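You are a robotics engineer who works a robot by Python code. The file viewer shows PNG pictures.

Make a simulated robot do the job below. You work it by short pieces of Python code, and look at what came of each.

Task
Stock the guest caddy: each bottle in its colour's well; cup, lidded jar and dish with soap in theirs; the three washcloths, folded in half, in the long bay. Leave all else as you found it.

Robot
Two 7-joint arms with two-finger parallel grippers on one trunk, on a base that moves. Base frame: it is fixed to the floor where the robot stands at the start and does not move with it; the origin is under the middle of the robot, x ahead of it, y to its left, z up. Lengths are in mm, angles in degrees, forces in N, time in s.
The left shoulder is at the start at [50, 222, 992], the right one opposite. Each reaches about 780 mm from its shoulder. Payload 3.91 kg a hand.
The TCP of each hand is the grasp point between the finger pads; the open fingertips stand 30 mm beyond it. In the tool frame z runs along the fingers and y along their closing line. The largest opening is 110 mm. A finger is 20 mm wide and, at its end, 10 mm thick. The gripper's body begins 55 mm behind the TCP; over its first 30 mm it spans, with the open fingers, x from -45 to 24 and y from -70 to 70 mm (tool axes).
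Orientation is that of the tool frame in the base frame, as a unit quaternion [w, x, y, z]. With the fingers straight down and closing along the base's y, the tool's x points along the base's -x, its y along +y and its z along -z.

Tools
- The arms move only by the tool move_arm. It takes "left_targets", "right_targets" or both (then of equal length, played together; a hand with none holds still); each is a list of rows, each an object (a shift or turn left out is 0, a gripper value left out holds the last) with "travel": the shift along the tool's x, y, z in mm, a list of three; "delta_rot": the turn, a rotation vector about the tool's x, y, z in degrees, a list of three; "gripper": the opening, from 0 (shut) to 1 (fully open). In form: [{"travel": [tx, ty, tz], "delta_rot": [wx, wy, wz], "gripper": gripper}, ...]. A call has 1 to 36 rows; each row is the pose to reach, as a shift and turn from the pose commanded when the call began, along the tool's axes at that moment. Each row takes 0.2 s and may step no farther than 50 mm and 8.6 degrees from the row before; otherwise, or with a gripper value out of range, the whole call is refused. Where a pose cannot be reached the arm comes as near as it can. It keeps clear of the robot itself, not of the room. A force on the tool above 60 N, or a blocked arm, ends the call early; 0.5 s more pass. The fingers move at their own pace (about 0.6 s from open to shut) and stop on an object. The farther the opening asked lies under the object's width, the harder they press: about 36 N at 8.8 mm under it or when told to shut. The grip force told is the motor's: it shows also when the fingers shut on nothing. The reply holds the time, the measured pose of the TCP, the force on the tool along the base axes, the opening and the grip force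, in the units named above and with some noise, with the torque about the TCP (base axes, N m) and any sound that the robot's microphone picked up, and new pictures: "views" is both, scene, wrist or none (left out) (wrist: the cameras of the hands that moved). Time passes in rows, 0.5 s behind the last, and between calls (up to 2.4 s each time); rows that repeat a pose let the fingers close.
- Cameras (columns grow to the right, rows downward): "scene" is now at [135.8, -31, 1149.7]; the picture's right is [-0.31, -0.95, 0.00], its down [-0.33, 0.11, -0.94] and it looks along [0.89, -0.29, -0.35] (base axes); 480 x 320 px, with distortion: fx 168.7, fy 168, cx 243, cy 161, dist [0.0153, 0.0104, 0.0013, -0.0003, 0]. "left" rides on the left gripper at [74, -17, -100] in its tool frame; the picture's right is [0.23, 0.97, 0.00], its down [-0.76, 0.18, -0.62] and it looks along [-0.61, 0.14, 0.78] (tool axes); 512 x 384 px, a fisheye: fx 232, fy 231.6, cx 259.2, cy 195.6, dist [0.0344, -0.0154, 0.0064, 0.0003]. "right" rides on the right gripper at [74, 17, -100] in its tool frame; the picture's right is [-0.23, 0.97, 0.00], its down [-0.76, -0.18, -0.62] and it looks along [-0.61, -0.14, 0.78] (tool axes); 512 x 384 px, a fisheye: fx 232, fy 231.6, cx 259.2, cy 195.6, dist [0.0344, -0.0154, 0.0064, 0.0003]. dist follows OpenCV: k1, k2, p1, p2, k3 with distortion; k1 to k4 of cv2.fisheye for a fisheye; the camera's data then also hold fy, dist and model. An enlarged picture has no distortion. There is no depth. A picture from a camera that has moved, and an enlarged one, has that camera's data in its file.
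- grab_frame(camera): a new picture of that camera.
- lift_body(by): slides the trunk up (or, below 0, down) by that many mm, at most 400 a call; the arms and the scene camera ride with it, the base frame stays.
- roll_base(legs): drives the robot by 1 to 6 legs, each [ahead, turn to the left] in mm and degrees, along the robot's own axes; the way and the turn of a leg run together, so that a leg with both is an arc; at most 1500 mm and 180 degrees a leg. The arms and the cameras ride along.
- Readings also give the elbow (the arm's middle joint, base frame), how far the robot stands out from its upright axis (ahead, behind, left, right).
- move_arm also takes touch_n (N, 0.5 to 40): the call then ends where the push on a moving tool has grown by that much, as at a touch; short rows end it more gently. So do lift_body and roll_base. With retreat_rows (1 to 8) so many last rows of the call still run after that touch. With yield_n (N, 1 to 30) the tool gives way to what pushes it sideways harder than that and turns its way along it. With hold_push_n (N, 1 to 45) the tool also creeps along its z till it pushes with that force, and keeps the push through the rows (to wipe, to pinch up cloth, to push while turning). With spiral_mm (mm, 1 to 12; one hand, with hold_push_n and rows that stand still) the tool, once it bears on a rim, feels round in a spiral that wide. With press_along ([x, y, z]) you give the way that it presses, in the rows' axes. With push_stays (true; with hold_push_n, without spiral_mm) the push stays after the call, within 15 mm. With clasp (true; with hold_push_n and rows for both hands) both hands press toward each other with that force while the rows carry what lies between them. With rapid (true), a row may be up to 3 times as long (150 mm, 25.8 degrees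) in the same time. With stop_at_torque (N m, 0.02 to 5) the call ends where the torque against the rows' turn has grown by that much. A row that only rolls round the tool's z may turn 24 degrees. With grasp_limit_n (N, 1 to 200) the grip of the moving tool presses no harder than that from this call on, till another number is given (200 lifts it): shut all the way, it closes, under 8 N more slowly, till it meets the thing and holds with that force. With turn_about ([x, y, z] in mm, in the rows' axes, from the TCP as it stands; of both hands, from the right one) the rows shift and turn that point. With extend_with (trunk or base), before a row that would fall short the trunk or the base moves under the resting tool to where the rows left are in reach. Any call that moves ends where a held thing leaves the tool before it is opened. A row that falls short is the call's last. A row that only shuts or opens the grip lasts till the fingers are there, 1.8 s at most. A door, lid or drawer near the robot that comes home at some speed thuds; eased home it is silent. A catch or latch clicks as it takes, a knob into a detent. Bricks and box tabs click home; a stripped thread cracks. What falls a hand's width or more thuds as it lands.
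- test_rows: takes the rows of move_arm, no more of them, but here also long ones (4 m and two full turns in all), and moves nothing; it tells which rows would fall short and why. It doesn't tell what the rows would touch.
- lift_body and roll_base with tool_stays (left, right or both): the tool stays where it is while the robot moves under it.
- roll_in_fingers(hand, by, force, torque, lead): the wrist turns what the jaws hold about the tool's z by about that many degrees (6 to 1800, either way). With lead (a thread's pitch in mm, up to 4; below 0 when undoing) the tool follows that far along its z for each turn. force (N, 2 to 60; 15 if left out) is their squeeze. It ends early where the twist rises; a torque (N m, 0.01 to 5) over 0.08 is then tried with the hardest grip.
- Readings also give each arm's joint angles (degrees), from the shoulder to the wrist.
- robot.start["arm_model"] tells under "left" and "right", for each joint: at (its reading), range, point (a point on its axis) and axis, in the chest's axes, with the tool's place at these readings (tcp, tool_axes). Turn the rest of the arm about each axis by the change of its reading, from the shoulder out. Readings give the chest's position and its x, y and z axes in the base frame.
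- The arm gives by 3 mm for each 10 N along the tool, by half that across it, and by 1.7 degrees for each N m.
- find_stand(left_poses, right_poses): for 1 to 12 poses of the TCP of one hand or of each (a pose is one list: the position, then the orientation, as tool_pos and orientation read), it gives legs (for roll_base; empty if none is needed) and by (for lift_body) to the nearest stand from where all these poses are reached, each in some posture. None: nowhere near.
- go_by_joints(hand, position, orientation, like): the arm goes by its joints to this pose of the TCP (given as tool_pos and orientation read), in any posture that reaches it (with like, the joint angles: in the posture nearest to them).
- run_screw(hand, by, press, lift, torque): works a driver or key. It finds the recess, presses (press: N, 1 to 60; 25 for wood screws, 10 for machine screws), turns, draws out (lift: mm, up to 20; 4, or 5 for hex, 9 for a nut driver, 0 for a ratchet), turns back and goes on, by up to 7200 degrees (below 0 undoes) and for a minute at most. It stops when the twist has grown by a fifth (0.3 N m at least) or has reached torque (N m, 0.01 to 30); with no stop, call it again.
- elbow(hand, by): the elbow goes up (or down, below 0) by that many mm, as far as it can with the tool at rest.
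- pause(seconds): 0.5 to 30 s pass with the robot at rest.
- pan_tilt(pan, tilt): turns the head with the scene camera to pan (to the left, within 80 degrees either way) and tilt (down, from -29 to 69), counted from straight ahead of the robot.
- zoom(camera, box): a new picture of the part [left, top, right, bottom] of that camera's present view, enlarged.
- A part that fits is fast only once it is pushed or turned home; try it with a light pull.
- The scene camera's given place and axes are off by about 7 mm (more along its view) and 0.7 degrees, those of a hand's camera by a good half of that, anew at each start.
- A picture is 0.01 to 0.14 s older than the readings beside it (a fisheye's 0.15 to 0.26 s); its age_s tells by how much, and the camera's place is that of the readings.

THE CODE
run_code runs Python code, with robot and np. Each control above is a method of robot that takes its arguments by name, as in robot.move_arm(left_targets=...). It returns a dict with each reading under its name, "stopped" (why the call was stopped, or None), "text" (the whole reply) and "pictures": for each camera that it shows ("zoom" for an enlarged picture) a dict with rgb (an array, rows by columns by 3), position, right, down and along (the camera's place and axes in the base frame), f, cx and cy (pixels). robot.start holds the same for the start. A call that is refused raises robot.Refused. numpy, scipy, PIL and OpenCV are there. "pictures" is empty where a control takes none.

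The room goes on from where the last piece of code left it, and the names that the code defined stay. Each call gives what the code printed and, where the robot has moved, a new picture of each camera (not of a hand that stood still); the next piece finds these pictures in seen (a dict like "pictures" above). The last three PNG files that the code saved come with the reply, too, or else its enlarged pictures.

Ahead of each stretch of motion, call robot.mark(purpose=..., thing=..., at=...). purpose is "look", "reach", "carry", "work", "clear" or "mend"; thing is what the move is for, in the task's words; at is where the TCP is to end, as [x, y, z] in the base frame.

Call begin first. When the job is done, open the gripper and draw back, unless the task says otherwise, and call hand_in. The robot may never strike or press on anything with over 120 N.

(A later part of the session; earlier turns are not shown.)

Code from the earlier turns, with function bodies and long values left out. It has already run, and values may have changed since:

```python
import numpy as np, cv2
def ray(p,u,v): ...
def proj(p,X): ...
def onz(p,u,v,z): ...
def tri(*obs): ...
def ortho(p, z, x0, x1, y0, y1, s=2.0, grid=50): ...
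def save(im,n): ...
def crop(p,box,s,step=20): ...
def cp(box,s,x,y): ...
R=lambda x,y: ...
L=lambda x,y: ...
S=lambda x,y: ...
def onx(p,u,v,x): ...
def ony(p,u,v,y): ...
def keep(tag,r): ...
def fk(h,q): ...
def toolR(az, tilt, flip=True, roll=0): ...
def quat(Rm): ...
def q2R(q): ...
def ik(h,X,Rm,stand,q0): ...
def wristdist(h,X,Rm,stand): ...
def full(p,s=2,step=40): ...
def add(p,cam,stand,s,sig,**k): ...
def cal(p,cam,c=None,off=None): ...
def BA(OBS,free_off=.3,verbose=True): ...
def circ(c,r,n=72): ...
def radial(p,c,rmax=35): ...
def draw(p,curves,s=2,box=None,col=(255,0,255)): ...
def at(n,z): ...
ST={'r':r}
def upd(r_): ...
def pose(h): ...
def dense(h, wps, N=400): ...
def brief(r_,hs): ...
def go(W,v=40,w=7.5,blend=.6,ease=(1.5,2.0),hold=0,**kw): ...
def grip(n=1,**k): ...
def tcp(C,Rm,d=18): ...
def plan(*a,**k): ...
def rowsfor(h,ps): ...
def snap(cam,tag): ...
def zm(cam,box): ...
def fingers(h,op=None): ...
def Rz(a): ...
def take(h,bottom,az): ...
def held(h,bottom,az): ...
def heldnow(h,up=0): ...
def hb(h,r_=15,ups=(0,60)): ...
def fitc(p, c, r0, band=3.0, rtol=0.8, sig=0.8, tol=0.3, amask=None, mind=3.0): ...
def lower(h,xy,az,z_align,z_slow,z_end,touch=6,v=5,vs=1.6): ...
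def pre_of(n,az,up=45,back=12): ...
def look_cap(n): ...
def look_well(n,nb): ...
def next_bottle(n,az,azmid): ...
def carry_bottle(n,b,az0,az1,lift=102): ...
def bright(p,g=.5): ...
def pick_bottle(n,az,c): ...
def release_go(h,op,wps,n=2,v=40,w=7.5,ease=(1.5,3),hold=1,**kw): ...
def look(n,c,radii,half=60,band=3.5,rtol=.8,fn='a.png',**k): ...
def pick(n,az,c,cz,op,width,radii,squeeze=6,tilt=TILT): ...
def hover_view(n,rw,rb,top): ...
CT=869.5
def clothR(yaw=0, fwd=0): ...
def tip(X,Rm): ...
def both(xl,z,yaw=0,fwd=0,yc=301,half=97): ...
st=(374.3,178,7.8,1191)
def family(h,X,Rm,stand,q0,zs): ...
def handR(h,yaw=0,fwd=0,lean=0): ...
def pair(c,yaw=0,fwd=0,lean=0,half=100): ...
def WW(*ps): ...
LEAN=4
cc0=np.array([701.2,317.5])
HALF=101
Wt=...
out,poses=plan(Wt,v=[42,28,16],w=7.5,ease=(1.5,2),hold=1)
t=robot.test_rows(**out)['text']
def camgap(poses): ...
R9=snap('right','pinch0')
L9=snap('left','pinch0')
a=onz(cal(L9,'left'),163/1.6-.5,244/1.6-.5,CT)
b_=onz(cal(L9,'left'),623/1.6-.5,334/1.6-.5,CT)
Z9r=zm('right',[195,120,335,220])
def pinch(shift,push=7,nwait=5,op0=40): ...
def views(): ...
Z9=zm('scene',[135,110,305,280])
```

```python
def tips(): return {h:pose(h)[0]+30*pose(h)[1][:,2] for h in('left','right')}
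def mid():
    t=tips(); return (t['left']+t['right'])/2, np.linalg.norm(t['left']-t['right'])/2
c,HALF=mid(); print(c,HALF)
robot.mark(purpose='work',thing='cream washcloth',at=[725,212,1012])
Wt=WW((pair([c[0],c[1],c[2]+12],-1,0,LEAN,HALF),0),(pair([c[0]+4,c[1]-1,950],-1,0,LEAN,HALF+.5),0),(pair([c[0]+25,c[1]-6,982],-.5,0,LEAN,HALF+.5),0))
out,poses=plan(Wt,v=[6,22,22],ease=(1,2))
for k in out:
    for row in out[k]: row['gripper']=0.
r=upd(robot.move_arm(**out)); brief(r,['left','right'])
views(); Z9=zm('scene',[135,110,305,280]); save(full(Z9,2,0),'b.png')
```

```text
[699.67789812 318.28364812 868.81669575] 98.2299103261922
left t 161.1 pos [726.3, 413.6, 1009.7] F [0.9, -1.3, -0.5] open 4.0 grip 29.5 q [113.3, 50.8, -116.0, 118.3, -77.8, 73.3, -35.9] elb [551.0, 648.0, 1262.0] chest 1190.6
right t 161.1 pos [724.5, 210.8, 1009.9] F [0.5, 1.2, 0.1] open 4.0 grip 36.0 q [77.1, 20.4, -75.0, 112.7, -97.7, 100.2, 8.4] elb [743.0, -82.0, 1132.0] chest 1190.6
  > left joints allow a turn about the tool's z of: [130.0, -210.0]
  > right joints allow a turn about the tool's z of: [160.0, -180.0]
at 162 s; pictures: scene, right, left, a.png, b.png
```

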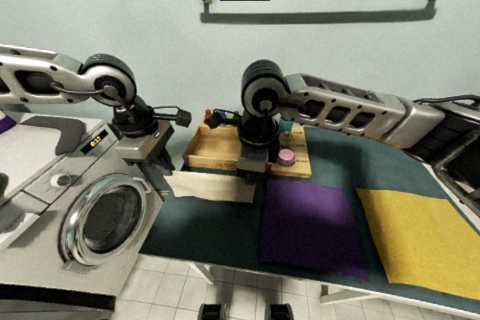

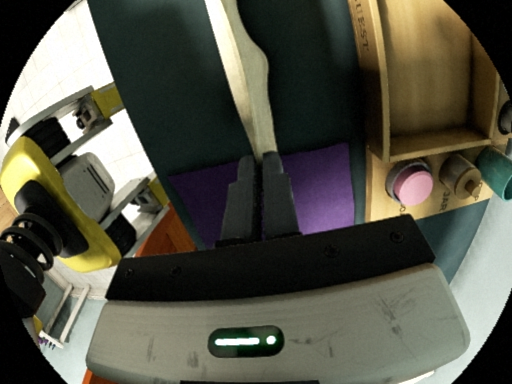

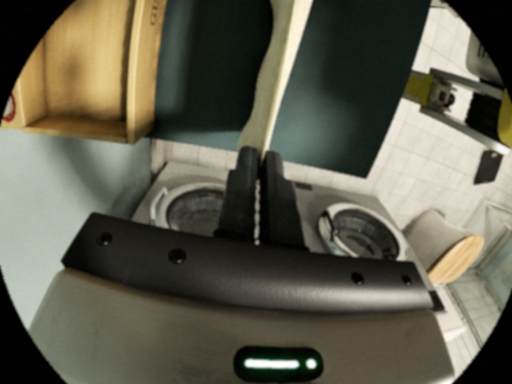

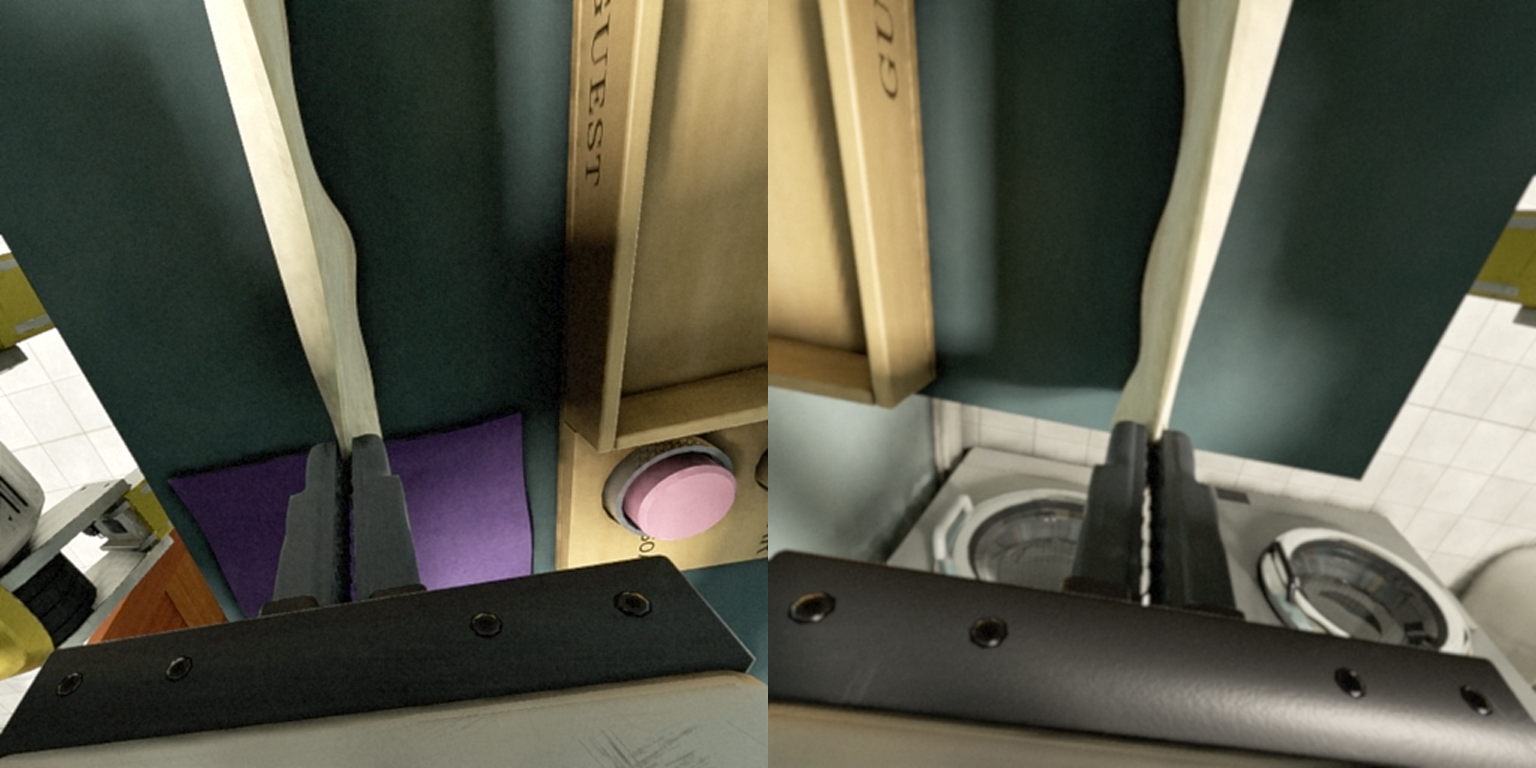

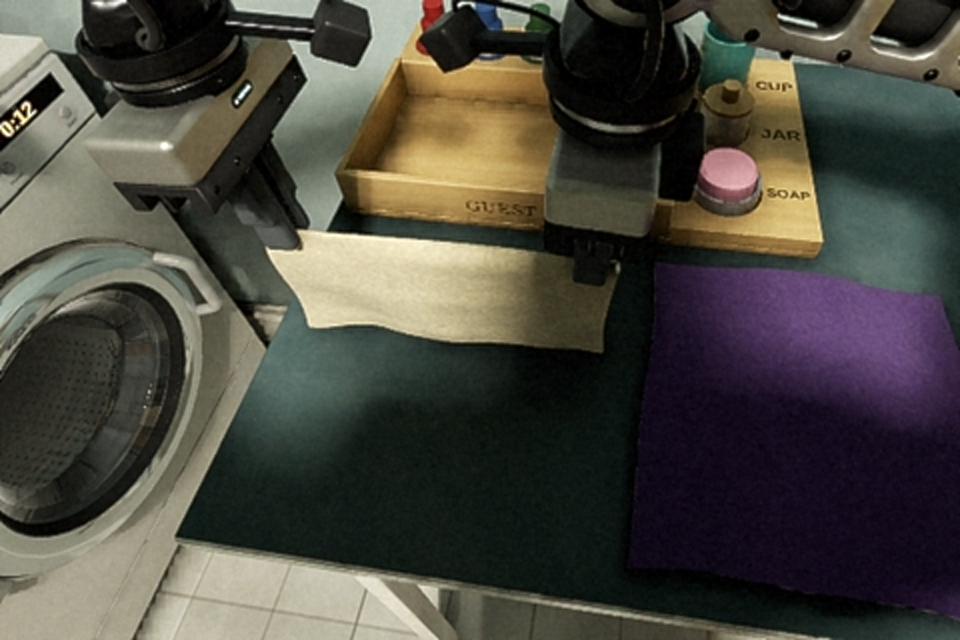

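```python
q=cal(Z9,'scene')
for x_ in(710,718,725):
    print(x_,[onx(q,x/2-.5,y/2-.5,x_).round() for x,y in((308,329),(450,342),(603,352),(266,245),(620,262),(420,238))])
zr=zm('right',[120,40,420,260]); zl=zm('left',[110,40,410,260])
print(tips())
for z_ in(875,885):
    print(z_,[onz(cal(zr,'right'),x/1.5,y/1.5,z_).round() for x,y in((290,30),(318,175),(354,240),(362,330),(376,410))],[onz(cal(zl,'left'),(x-768)/1.5,y/1.5,z_).round() for x,y in((1178,10),(1180,150),(1143,280),(1135,370),(1120,415))])
```

```text
710 [array([710., 422., 885.]), array([710., 311., 891.]), array([710., 200., 903.]), array([710., 416., 989.]), array([ 710.,  193., 1009.]), array([ 710.,  311., 1013.])]
718 [array([718., 430., 869.]), array([718., 315., 876.]), array([718., 200., 888.]), array([718., 424., 977.]), array([718., 193., 999.]), array([ 718.,  315., 1002.])]
725 [array([725., 438., 856.]), array([725., 319., 862.]), array([725., 200., 875.]), array([725., 431., 967.]), array([725., 193., 989.]), array([725., 319., 993.])]
{'left': array([726.11905929, 411.31126503, 979.7879798 ]), 'right': array([724.3477416 , 212.83570679, 979.96953533])}
875 [array([732., 348., 875.]), array([731., 303., 875.]), array([741., 275., 875.]), array([735., 235., 875.]), array([733., 190., 875.])] [array([741., 281., 875.]), array([730., 320., 875.]), array([735., 371., 875.]), array([730., 415., 875.]), array([734., 442., 875.])]
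885 [array([733., 345., 885.]), array([731., 302., 885.]), array([741., 276., 885.]), array([736., 237., 885.]), array([734., 194., 885.])] [array([741., 284., 885.]), array([730., 321., 885.]), array([735., 370., 885.]), array([731., 412., 885.]), array([734., 438., 885.])]
at 163 s; pictures: 258_zoom.png, 259_zoom.png
```

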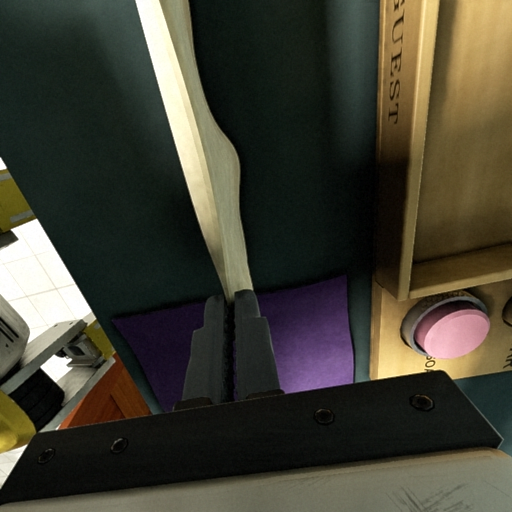

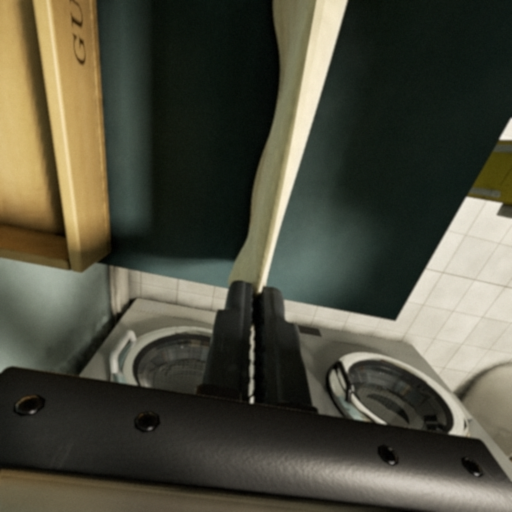

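```python
YC=301
def lay_path(h0,half,first=None):
    ps=([] if first is None else first)+[(pair([815,YC,974],0,1,LEAN,half),0),(pair([875,YC,950],0,3,LEAN,half),0),(pair([925,YC,h0+20],0,5,LEAN,half),0),(pair([946,YC,h0+5],0,5,LEAN,half),0),(pair([966,YC,h0],0,5,LEAN,half),0)]
    return WW(*ps)
c,HALF=mid()
Wt=lay_path(889,HALF-.3); V=[26,20,14,9,7]
out,poses=plan(Wt,v=V,ease=(2,2),hold=1); t=robot.test_rows(**out)['text']; print(t,len(out['left_targets']),camgap(poses)); assert t.startswith('every')
robot.mark(purpose='carry',thing='cream washcloth',at=[float(x) for x in Wt['right'][-1][0]])
r=go(Wt,v=V,ease=(2,2),hold=1); print(tips())
views(); Z9=zm('scene',[165,90,315,190]); save(full(Z9,2,0),'b.png')
```

```text
every row is in reach 21 48.10849528243796
left 21 rows; off [ 0.3  0.6 -0.4] [ 0.03 -0.11 -0.14]
right 21 rows; off [-0.1  1.3  0.6] [-0.03 -0.28  0.14]
left t 167.9 pos [963.7, 402.6, 918.4] F [-0.1, -1.0, 0.1] open 4.0 grip 29.4 q [88.5, 13.4, -109.9, 43.1, -73.7, 69.1, -70.7] elb [678.0, 495.0, 1176.0] chest 1190.1
right t 167.9 pos [963.3, 201.3, 919.4] F [0.7, 2.5, 1.6] open 3.7 grip 35.9 q [76.4, 8.0, -79.5, 50.7, -107.1, 81.4, -40.7] elb [744.0, -18.0, 1124.0] chest 1190.1
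  > left joints allow a turn about the tool's z of: [100.0, -250.0]
  > right joints allow a turn about the tool's z of: [220.0, -130.0]
{'left': array([966.36262693, 400.5169354 , 888.59108758]), 'right': array([966.04698983, 203.38303797, 889.59874164])}
at 168 s; pictures: scene, right, left, a.png, b.png
```

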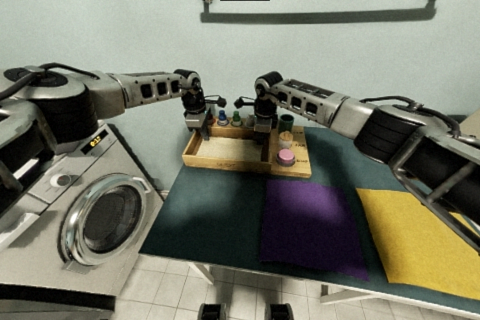

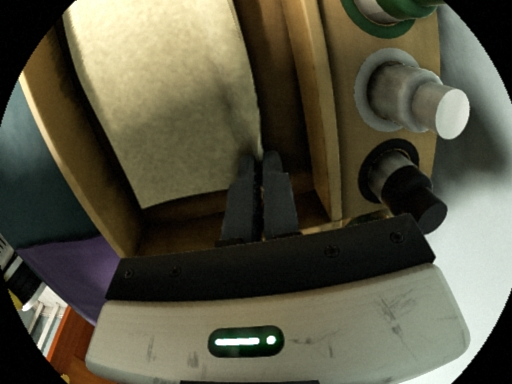

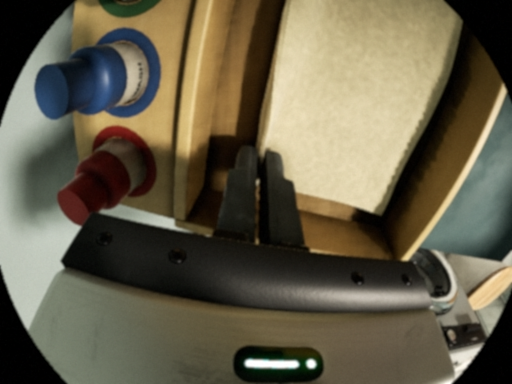

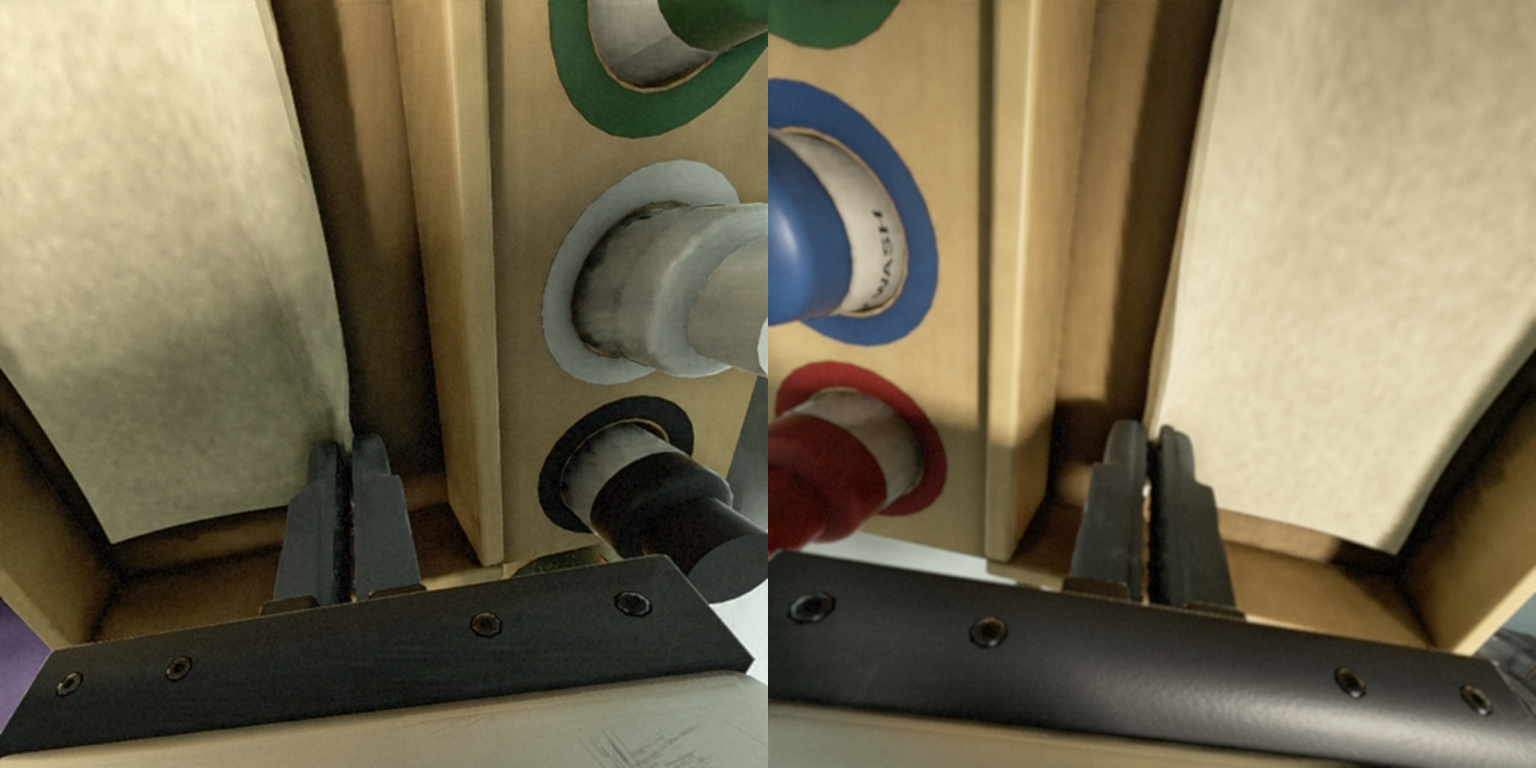

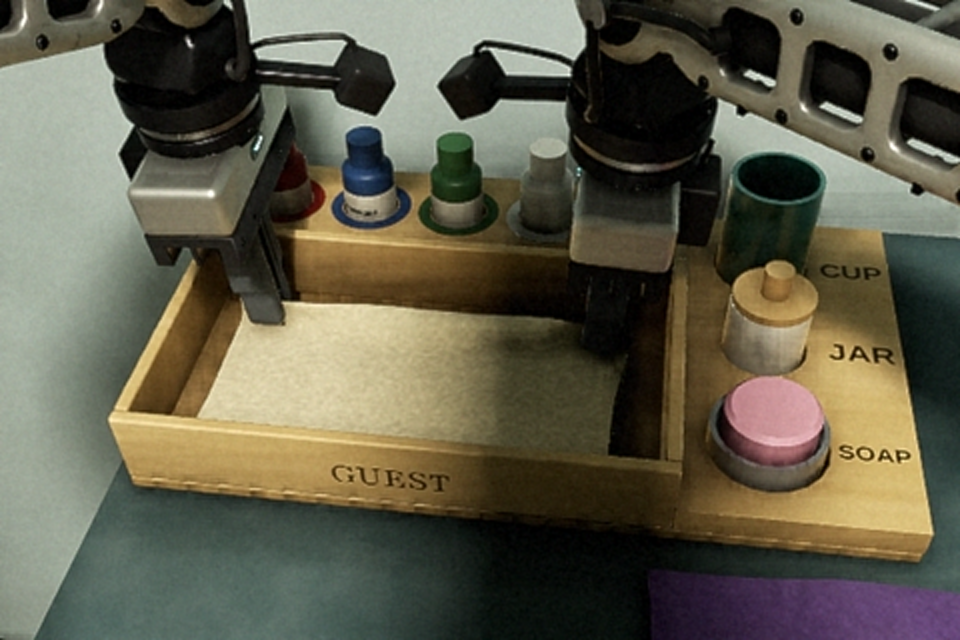

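```python
def bayview(z_,fn='c.png'):
    Rp=snap('right','bay'); Lp=snap('left','bay')
    save(np.hstack([ortho(bright(cal(Lp,'left'),.75),z_,830,1020,300,455,3),ortho(bright(cal(Rp,'right'),.75),z_,830,1020,145,300,3)]),fn)
bayview(880,'a.png')
def let_go(h0,half):
    Wt=WW((pair([972,YC,h0+12],0,5,LEAN,half),22),(pair([974,YC,h0+30],0,5,LEAN,half+1),24),(pair([940,YC-6,975],0,3,LEAN,half+8),36))
    ST['gleft']=ST['gright']=22
    out,poses=plan(Wt,v=[10,16,32],ease=(1,2),hold=0)
    for k in out: out[k]=[{'gripper':22/110}]+out[k]
    r_=upd(robot.move_arm(**out)); ST['gleft']=ST['gright']=36; brief(r_,['left','right']); return r_
robot.mark(purpose='clear',thing='cream washcloth',at=[938,187,1005])
r=let_go(889,HALF)
bayview(880,'c.png'); Z9=zm('scene',[165,90,315,190]); save(full(Z9,2,0),'b.png')
```

```text
left t 170.2 pos [938.6, 404.6, 1005.3] F [1.0, -0.8, 0.9] open 35.0 grip 0.0 q [98.9, 20.1, -108.2, 56.4, -72.3, 77.8, -64.3] elb [663.0, 527.0, 1228.0] chest 1190.1
right t 170.2 pos [938.7, 185.5, 1004.8] F [1.1, 0.7, -1.4] open 35.0 grip 0.1 q [83.0, 14.6, -76.1, 63.6, -101.5, 92.8, -35.0] elb [750.0, -52.0, 1159.0] chest 1190.1
  > left joints allow a turn about the tool's z of: [110.0, -240.0]
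  > right joints allow a turn about the tool's z of: [210.0, -130.0]
at 170 s; pictures: scene, right, left, a.png, c.png, b.png
```

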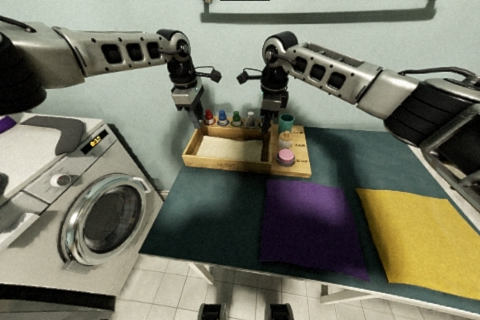

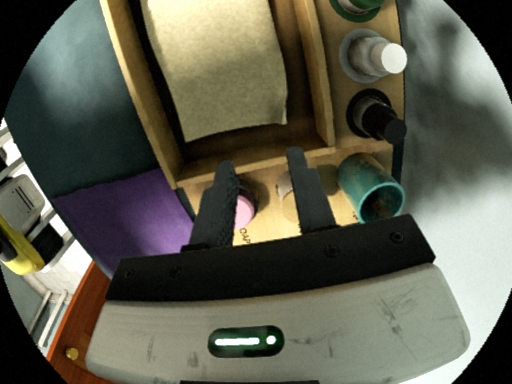

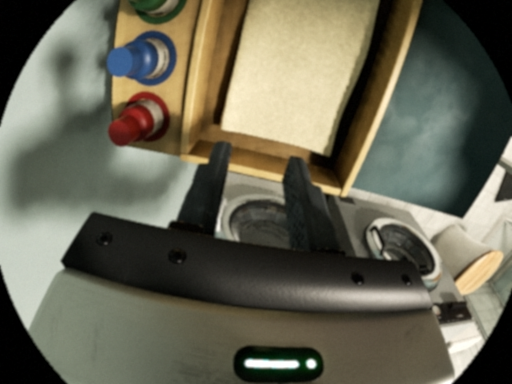

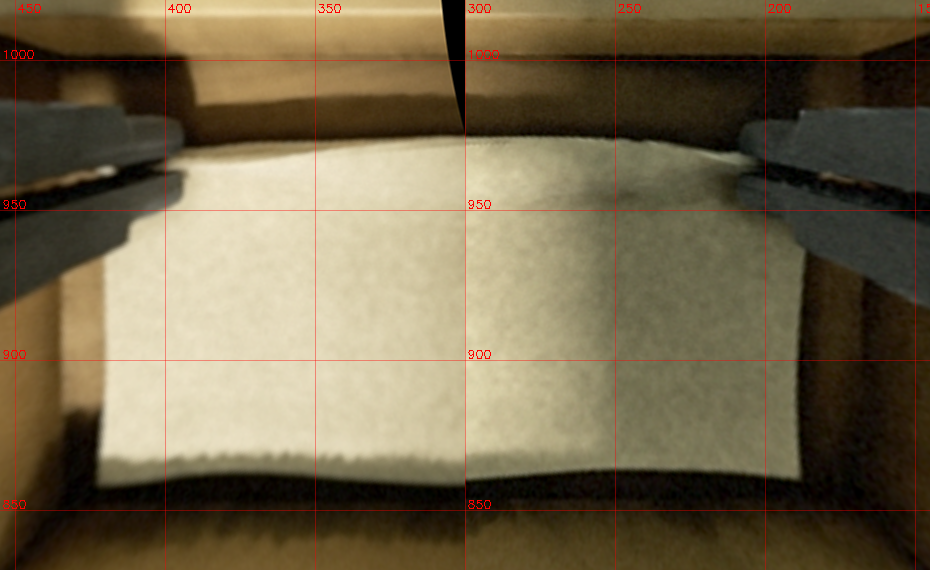

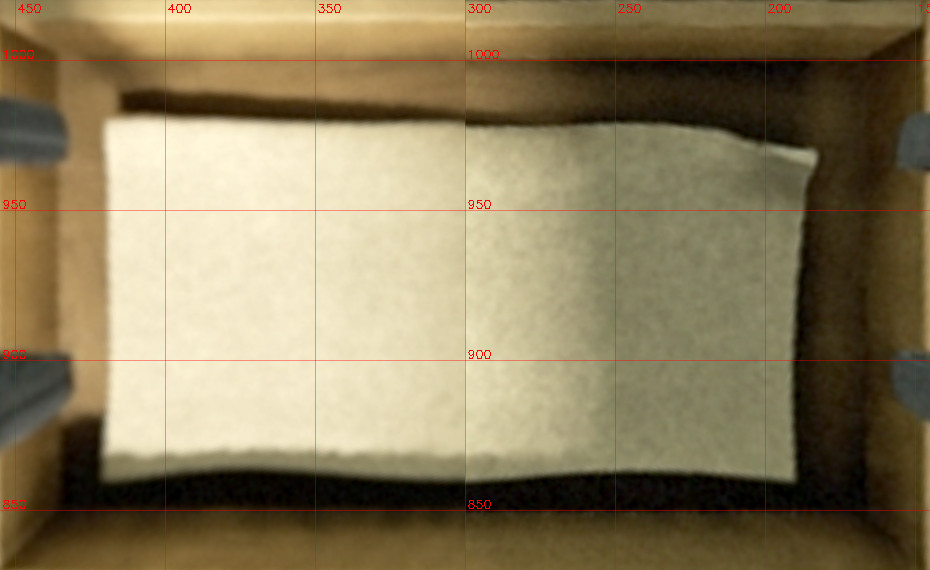

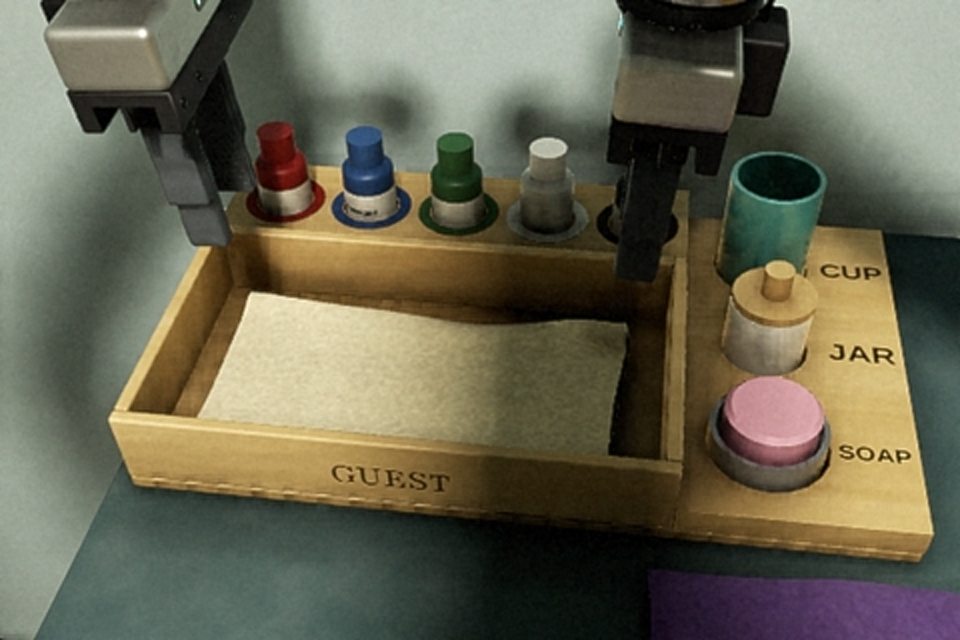

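```python
zr=zm('right',[165,60,315,170]); save(full(bright(zr,.6),2,0),'a.png')
print(tri((cal(zr,'right'),*proj(cal(zr,'right'),[970,183,880])[0]),(cal(Z9,'scene'),313,162)))
pc=np.array([697.5,53.]) 
for hd in (0,):
    Wt=WW((pair([860,250,978],-1,2,LEAN,112),40),(pair([pc[0]+25,pc[1]+25,935],-1,0,LEAN,108),40),(pair([*pc,900],-1,0,LEAN,101),40),(pair([*pc,873],-1,0,LEAN,100),40))
    out,poses=plan(Wt,v=[42,42,28,16],ease=(1.5,2),hold=1); print(robot.test_rows(**out)['text'],camgap(poses))
    for h in('left','right'):
        q=np.array(ST['r'][h+'_joint angles'])
        for P,Rr in poses[h][0]: q,e,pts=ik(h,P,Rr,st,q)
        print(h,q.round(),e,pts[3].round())
```

```text
(array([968.80173343, 187.29915676, 895.87561632]), [0.7, 0.7])
every row is in reach 50.22494999916148
left [  96.    0. -115.  102.  -89.   60.    1.] 8.68154509723884e-05 [ 690.  429. 1216.]
right [  59.   78.  -81.  135. -108.   76.  -24.] 0.00014638108595818074 [ 562. -311. 1153.]
at 170 s; pictures: scene, a.png
```

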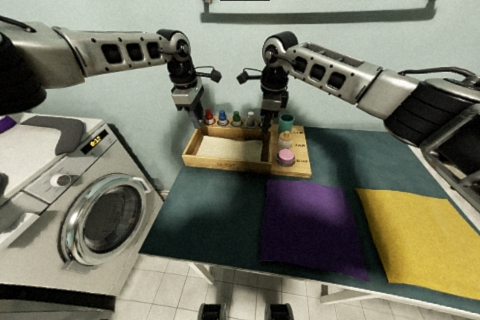

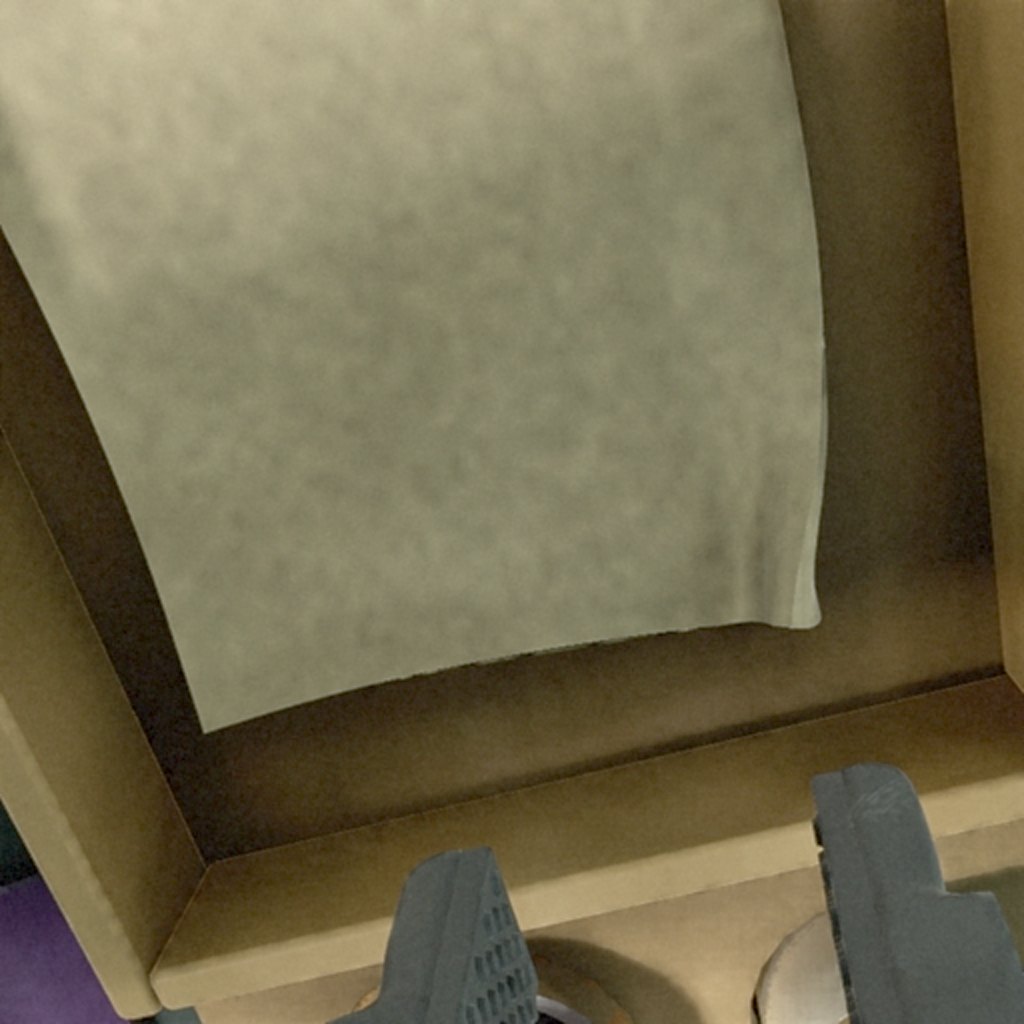

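```python
robot.mark(purpose='reach',thing='purple washcloth',at=[float(x) for x in Wt['right'][-1][0]])
r=go(Wt,v=[42,42,28,16],ease=(1.5,2),hold=1)
def clothview(y0,y1,fn='b.png'):
    Rp=snap('right','pinch'); Lp=snap('left','pinch'); ym=(y0+y1)//2
    save(np.hstack([ortho(bright(cal(Lp,'left'),.6),CT,560,850,ym,y1,3),ortho(bright(cal(Rp,'right'),.6),CT,560,850,y0,ym,3)]),fn); print(tips())
clothview(-90,196)
```

```text
left 15 rows; off [ 0.3 -0.7  0.2] [ 0.03 -0.11  0.27]
right 15 rows; off [-0.  -0.2 -0.7] [ 0.21 -0.14  0.18]
left t 173.3 pos [699.6, 154.4, 903.1] F [1.2, -1.0, 3.9] open 38.1 grip 0.0 q [98.7, -0.8, -116.8, 102.1, -86.7, 58.1, 1.5] elb [689.0, 423.0, 1227.0] chest 1190.3
right t 173.3 pos [695.7, -49.3, 902.2] F [1.5, 2.2, 1.1] open 39.4 grip 0.0 q [56.5, 78.5, -78.4, 134.8, -108.2, 75.8, -24.3] elb [560.0, -311.0, 1150.0] chest 1190.3
  > left joints allow a turn about the tool's z of: [170.0, -170.0]
  > right joints allow a turn about the tool's z of: [190.0, -150.0]
{'left': array([699.62917383, 152.32163485, 873.17209417]), 'right': array([695.80032944, -47.0971875 , 872.28115057])}
at 173 s; pictures: scene, right, left, b.png
```

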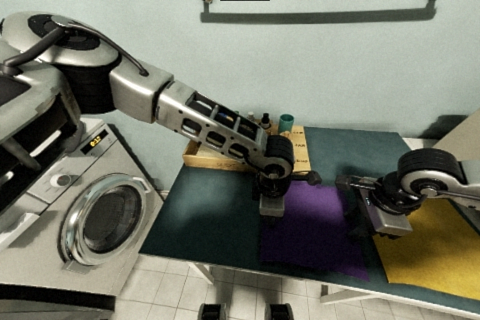

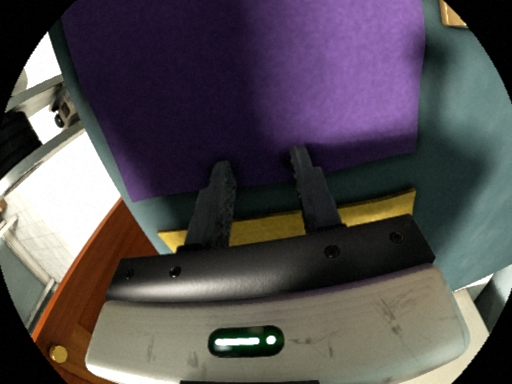

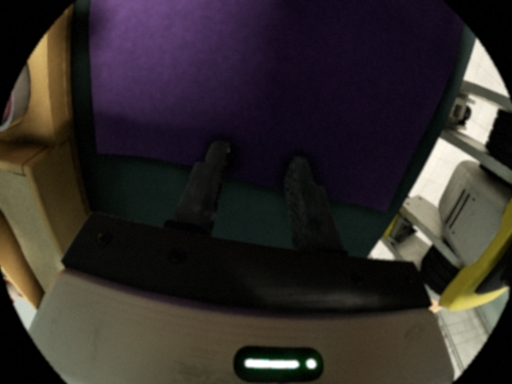

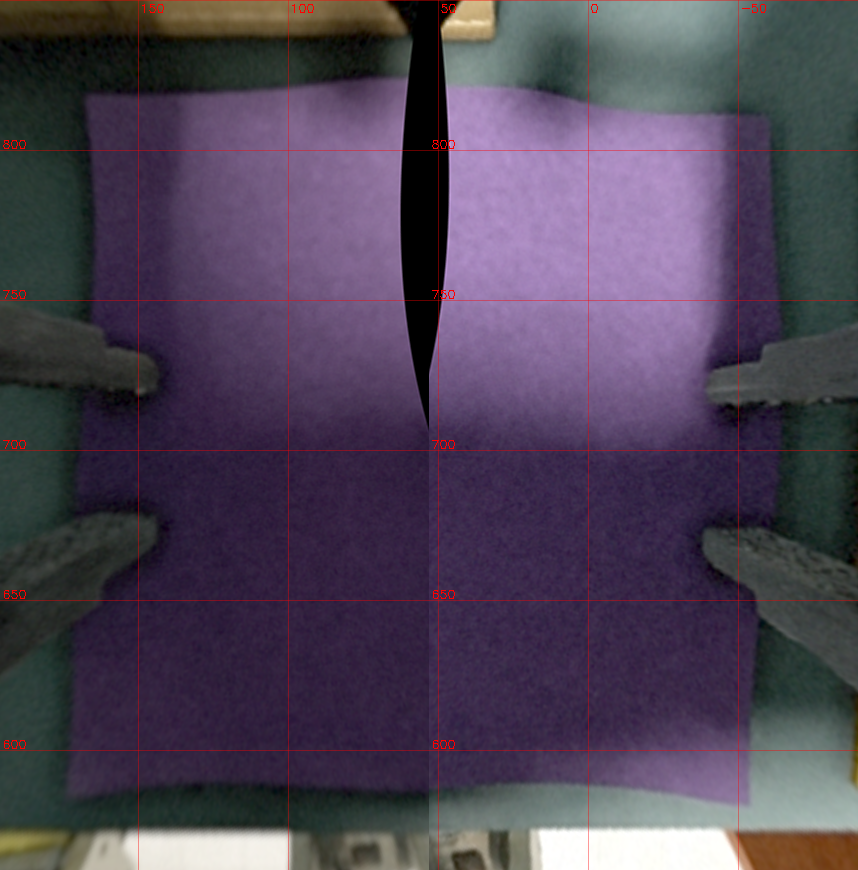

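```python
def pinch(shift,push=7,nwait=5):
    T={}
    for h in('left','right'):
        P,Rr=pose(h); tv=[float(x) for x in Rr.T@np.array(shift[h],float)]
        T[h+'_targets']=[{'travel':tv} for _ in range(nwait)]+[{'travel':tv,'gripper':g/110} for g in(0,0)]
    r_=upd(robot.move_arm(**T,hold_push_n=push)); ST['gleft']=ST['gright']=0; brief(r_,['left','right']); return r_
robot.mark(purpose='work',thing='purple washcloth',at=[696,-47,898])
r=pinch({'left':[0,0,0],'right':[0,1.5,0]})
views(); Z9=zm('scene',[230,130,400,290]); save(full(bright(Z9,.7),2,0),'b.png')
```

```text
left t 176.1 pos [698.8, 154.1, 899.3] F [1.1, -0.8, 6.9] open 4.0 grip 25.2 q [98.3, -1.0, -117.1, 102.1, -87.4, 57.7, 2.0] elb [690.0, 422.0, 1224.0] chest 1190.3
right t 176.1 pos [696.2, -47.0, 898.9] F [1.5, 0.3, 7.5] open 4.0 grip 36.0 q [56.0, 77.6, -78.6, 134.5, -109.2, 75.9, -23.5] elb [563.0, -310.0, 1147.0] chest 1190.3
  > left joints allow a turn about the tool's z of: [170.0, -170.0]
  > right joints allow a turn about the tool's z of: [190.0, -150.0]
at 176 s; pictures: scene, right, left, a.png, b.png
```

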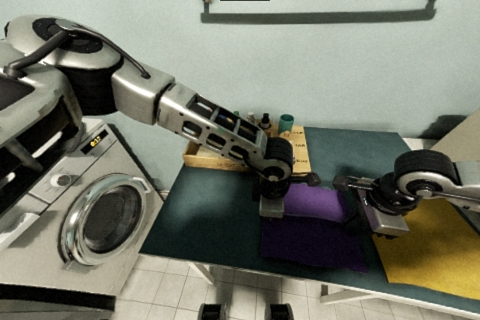

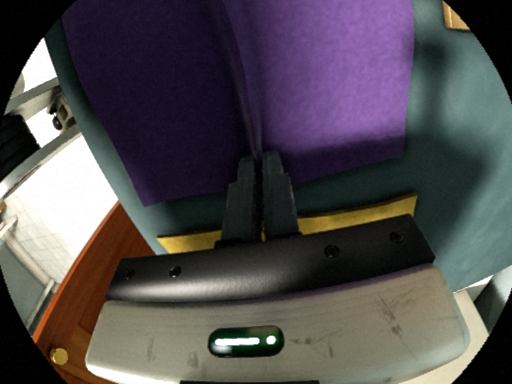

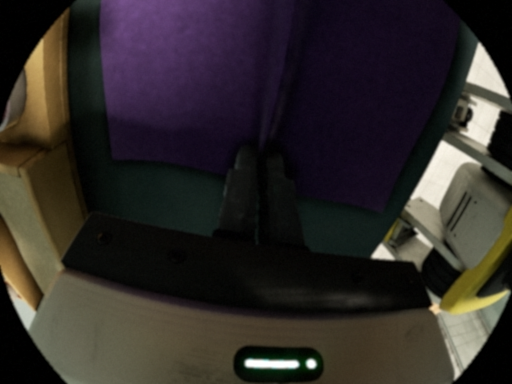

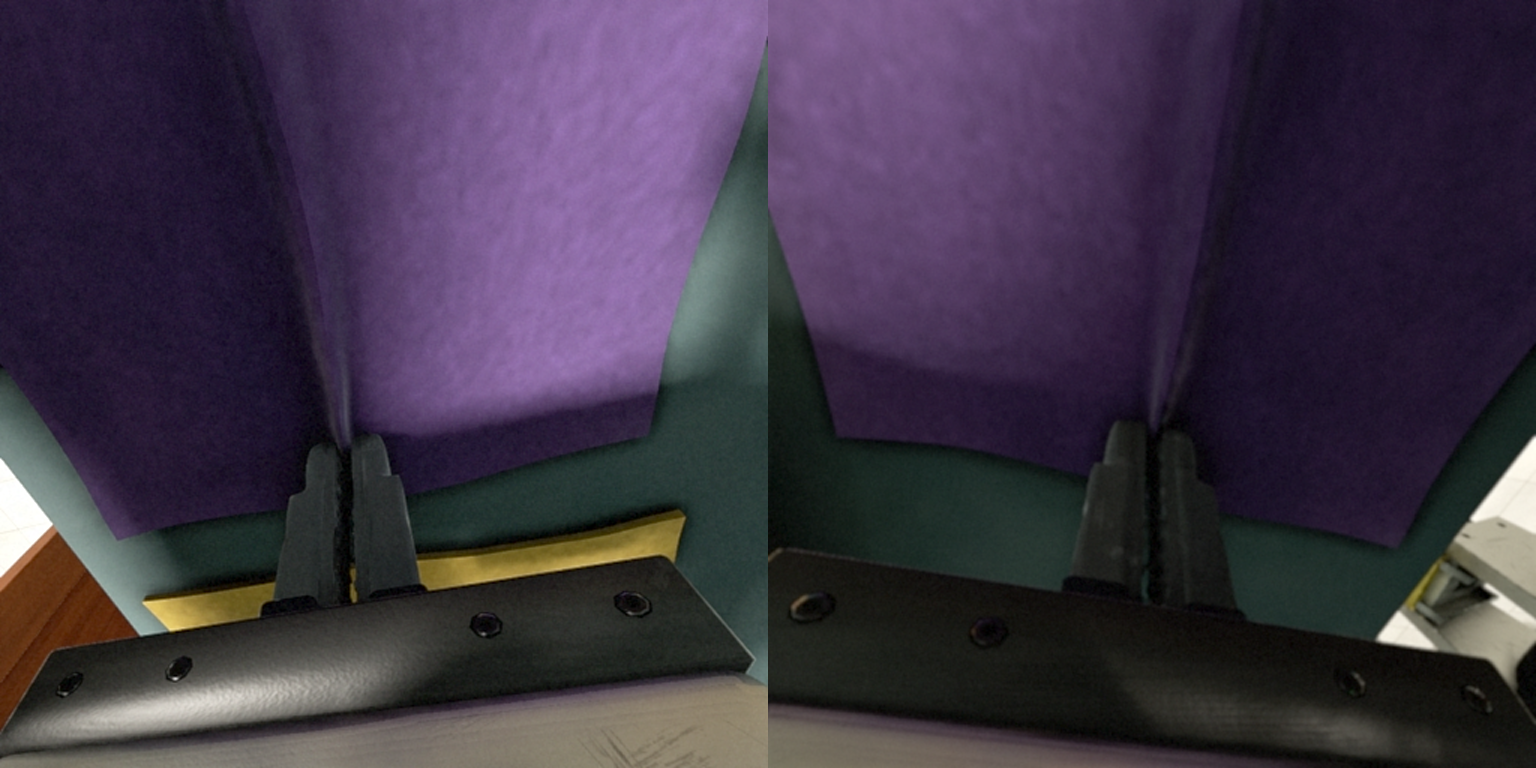

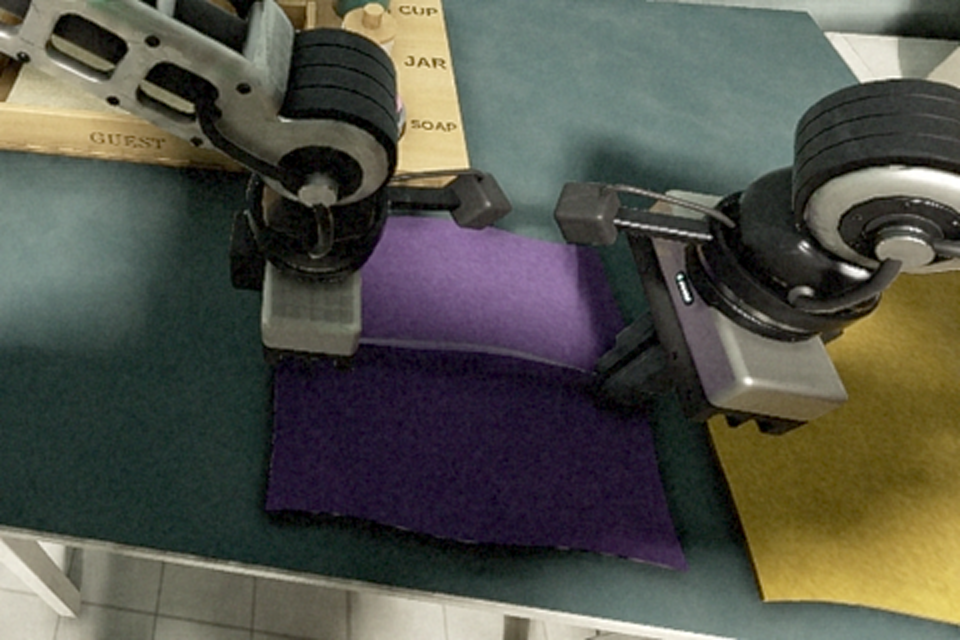

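```python
def lay_path(h0,half,first=None,xe=968):
    ps=([] if first is None else first)+[(pair([810,YC,978],0,1,LEAN,half),0),(pair([875,YC,950],0,3,LEAN,half),0),(pair([925,YC,max(h0+17,910)],0,5,LEAN,half),0),(pair([947,YC,h0+4],0,5,LEAN,half),0),(pair([xe,YC,h0],0,5,LEAN,half),0)]
    return WW(*ps)
c,HALF=mid(); print(c,HALF)
first=[(pair([c[0],c[1],c[2]+12],-1,0,LEAN,HALF),0),(pair([c[0]+3,c[1]+3,968],-1,0,LEAN,HALF+.4),0),(pair([c[0]+15,c[1]+50,992],-.7,0,LEAN,HALF+.4),0),(pair([765,YC-12,988],0,0,LEAN,HALF+.4),0)]
Wt=lay_path(894,HALF+.2,first,969); V=[8,25,28,40,24,20,14,9,7]
out,poses=plan(Wt,v=V,ease=(1,2),hold=1); print(len(out['left_targets']),camgap(poses)); t=robot.test_rows(**out)['text']; print(t); assert t.startswith('every')
robot.mark(purpose='carry',thing='purple washcloth',at=[float(x) for x in Wt['right'][-1][0]])
r=go(Wt,v=V,ease=(1,2),hold=1); print(tips())
views(); bayview(886,'c.png'); Z9=zm('scene',[165,90,315,190]); save(full(bright(Z9,.8),2,0),'b.png')
```

```text
[697.6070562   53.48578954 869.17380184] 98.45958951638269
31 47.190810974241046
every row is in reach
left 31 rows; off [ 1.1 -1.6 -2.1] [ 0.28  0.45 -0.32]
right 31 rows; off [-0.4 -0.7 -2. ] [ 0.39  0.3  -0.15]
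left t 182.5 pos [967.5, 400.2, 921.7] F [-1.8, -0.8, 1.9] open 4.0 grip 25.4 q [87.8, 11.4, -108.3, 39.3, -74.4, 71.1, -72.3] elb [681.0, 485.0, 1173.0] chest 1190.7
right t 182.5 pos [966.0, 199.5, 921.8] F [-1.3, 2.3, 3.4] open 3.7 grip 36.4 q [76.8, 7.7, -79.5, 48.9, -106.0, 81.5, -41.8] elb [745.0, -16.0, 1126.0] chest 1190.7
  > left joints allow a turn about the tool's z of: [100.0, -250.0]
  > right joints allow a turn about the tool's z of: [220.0, -130.0]
{'left': array([969.86502467, 398.24041156, 891.8576363 ]), 'right': array([968.45685052, 201.78741255, 891.98839774])}
at 183 s; pictures: scene, right, left, a.png, c.png, b.png
```

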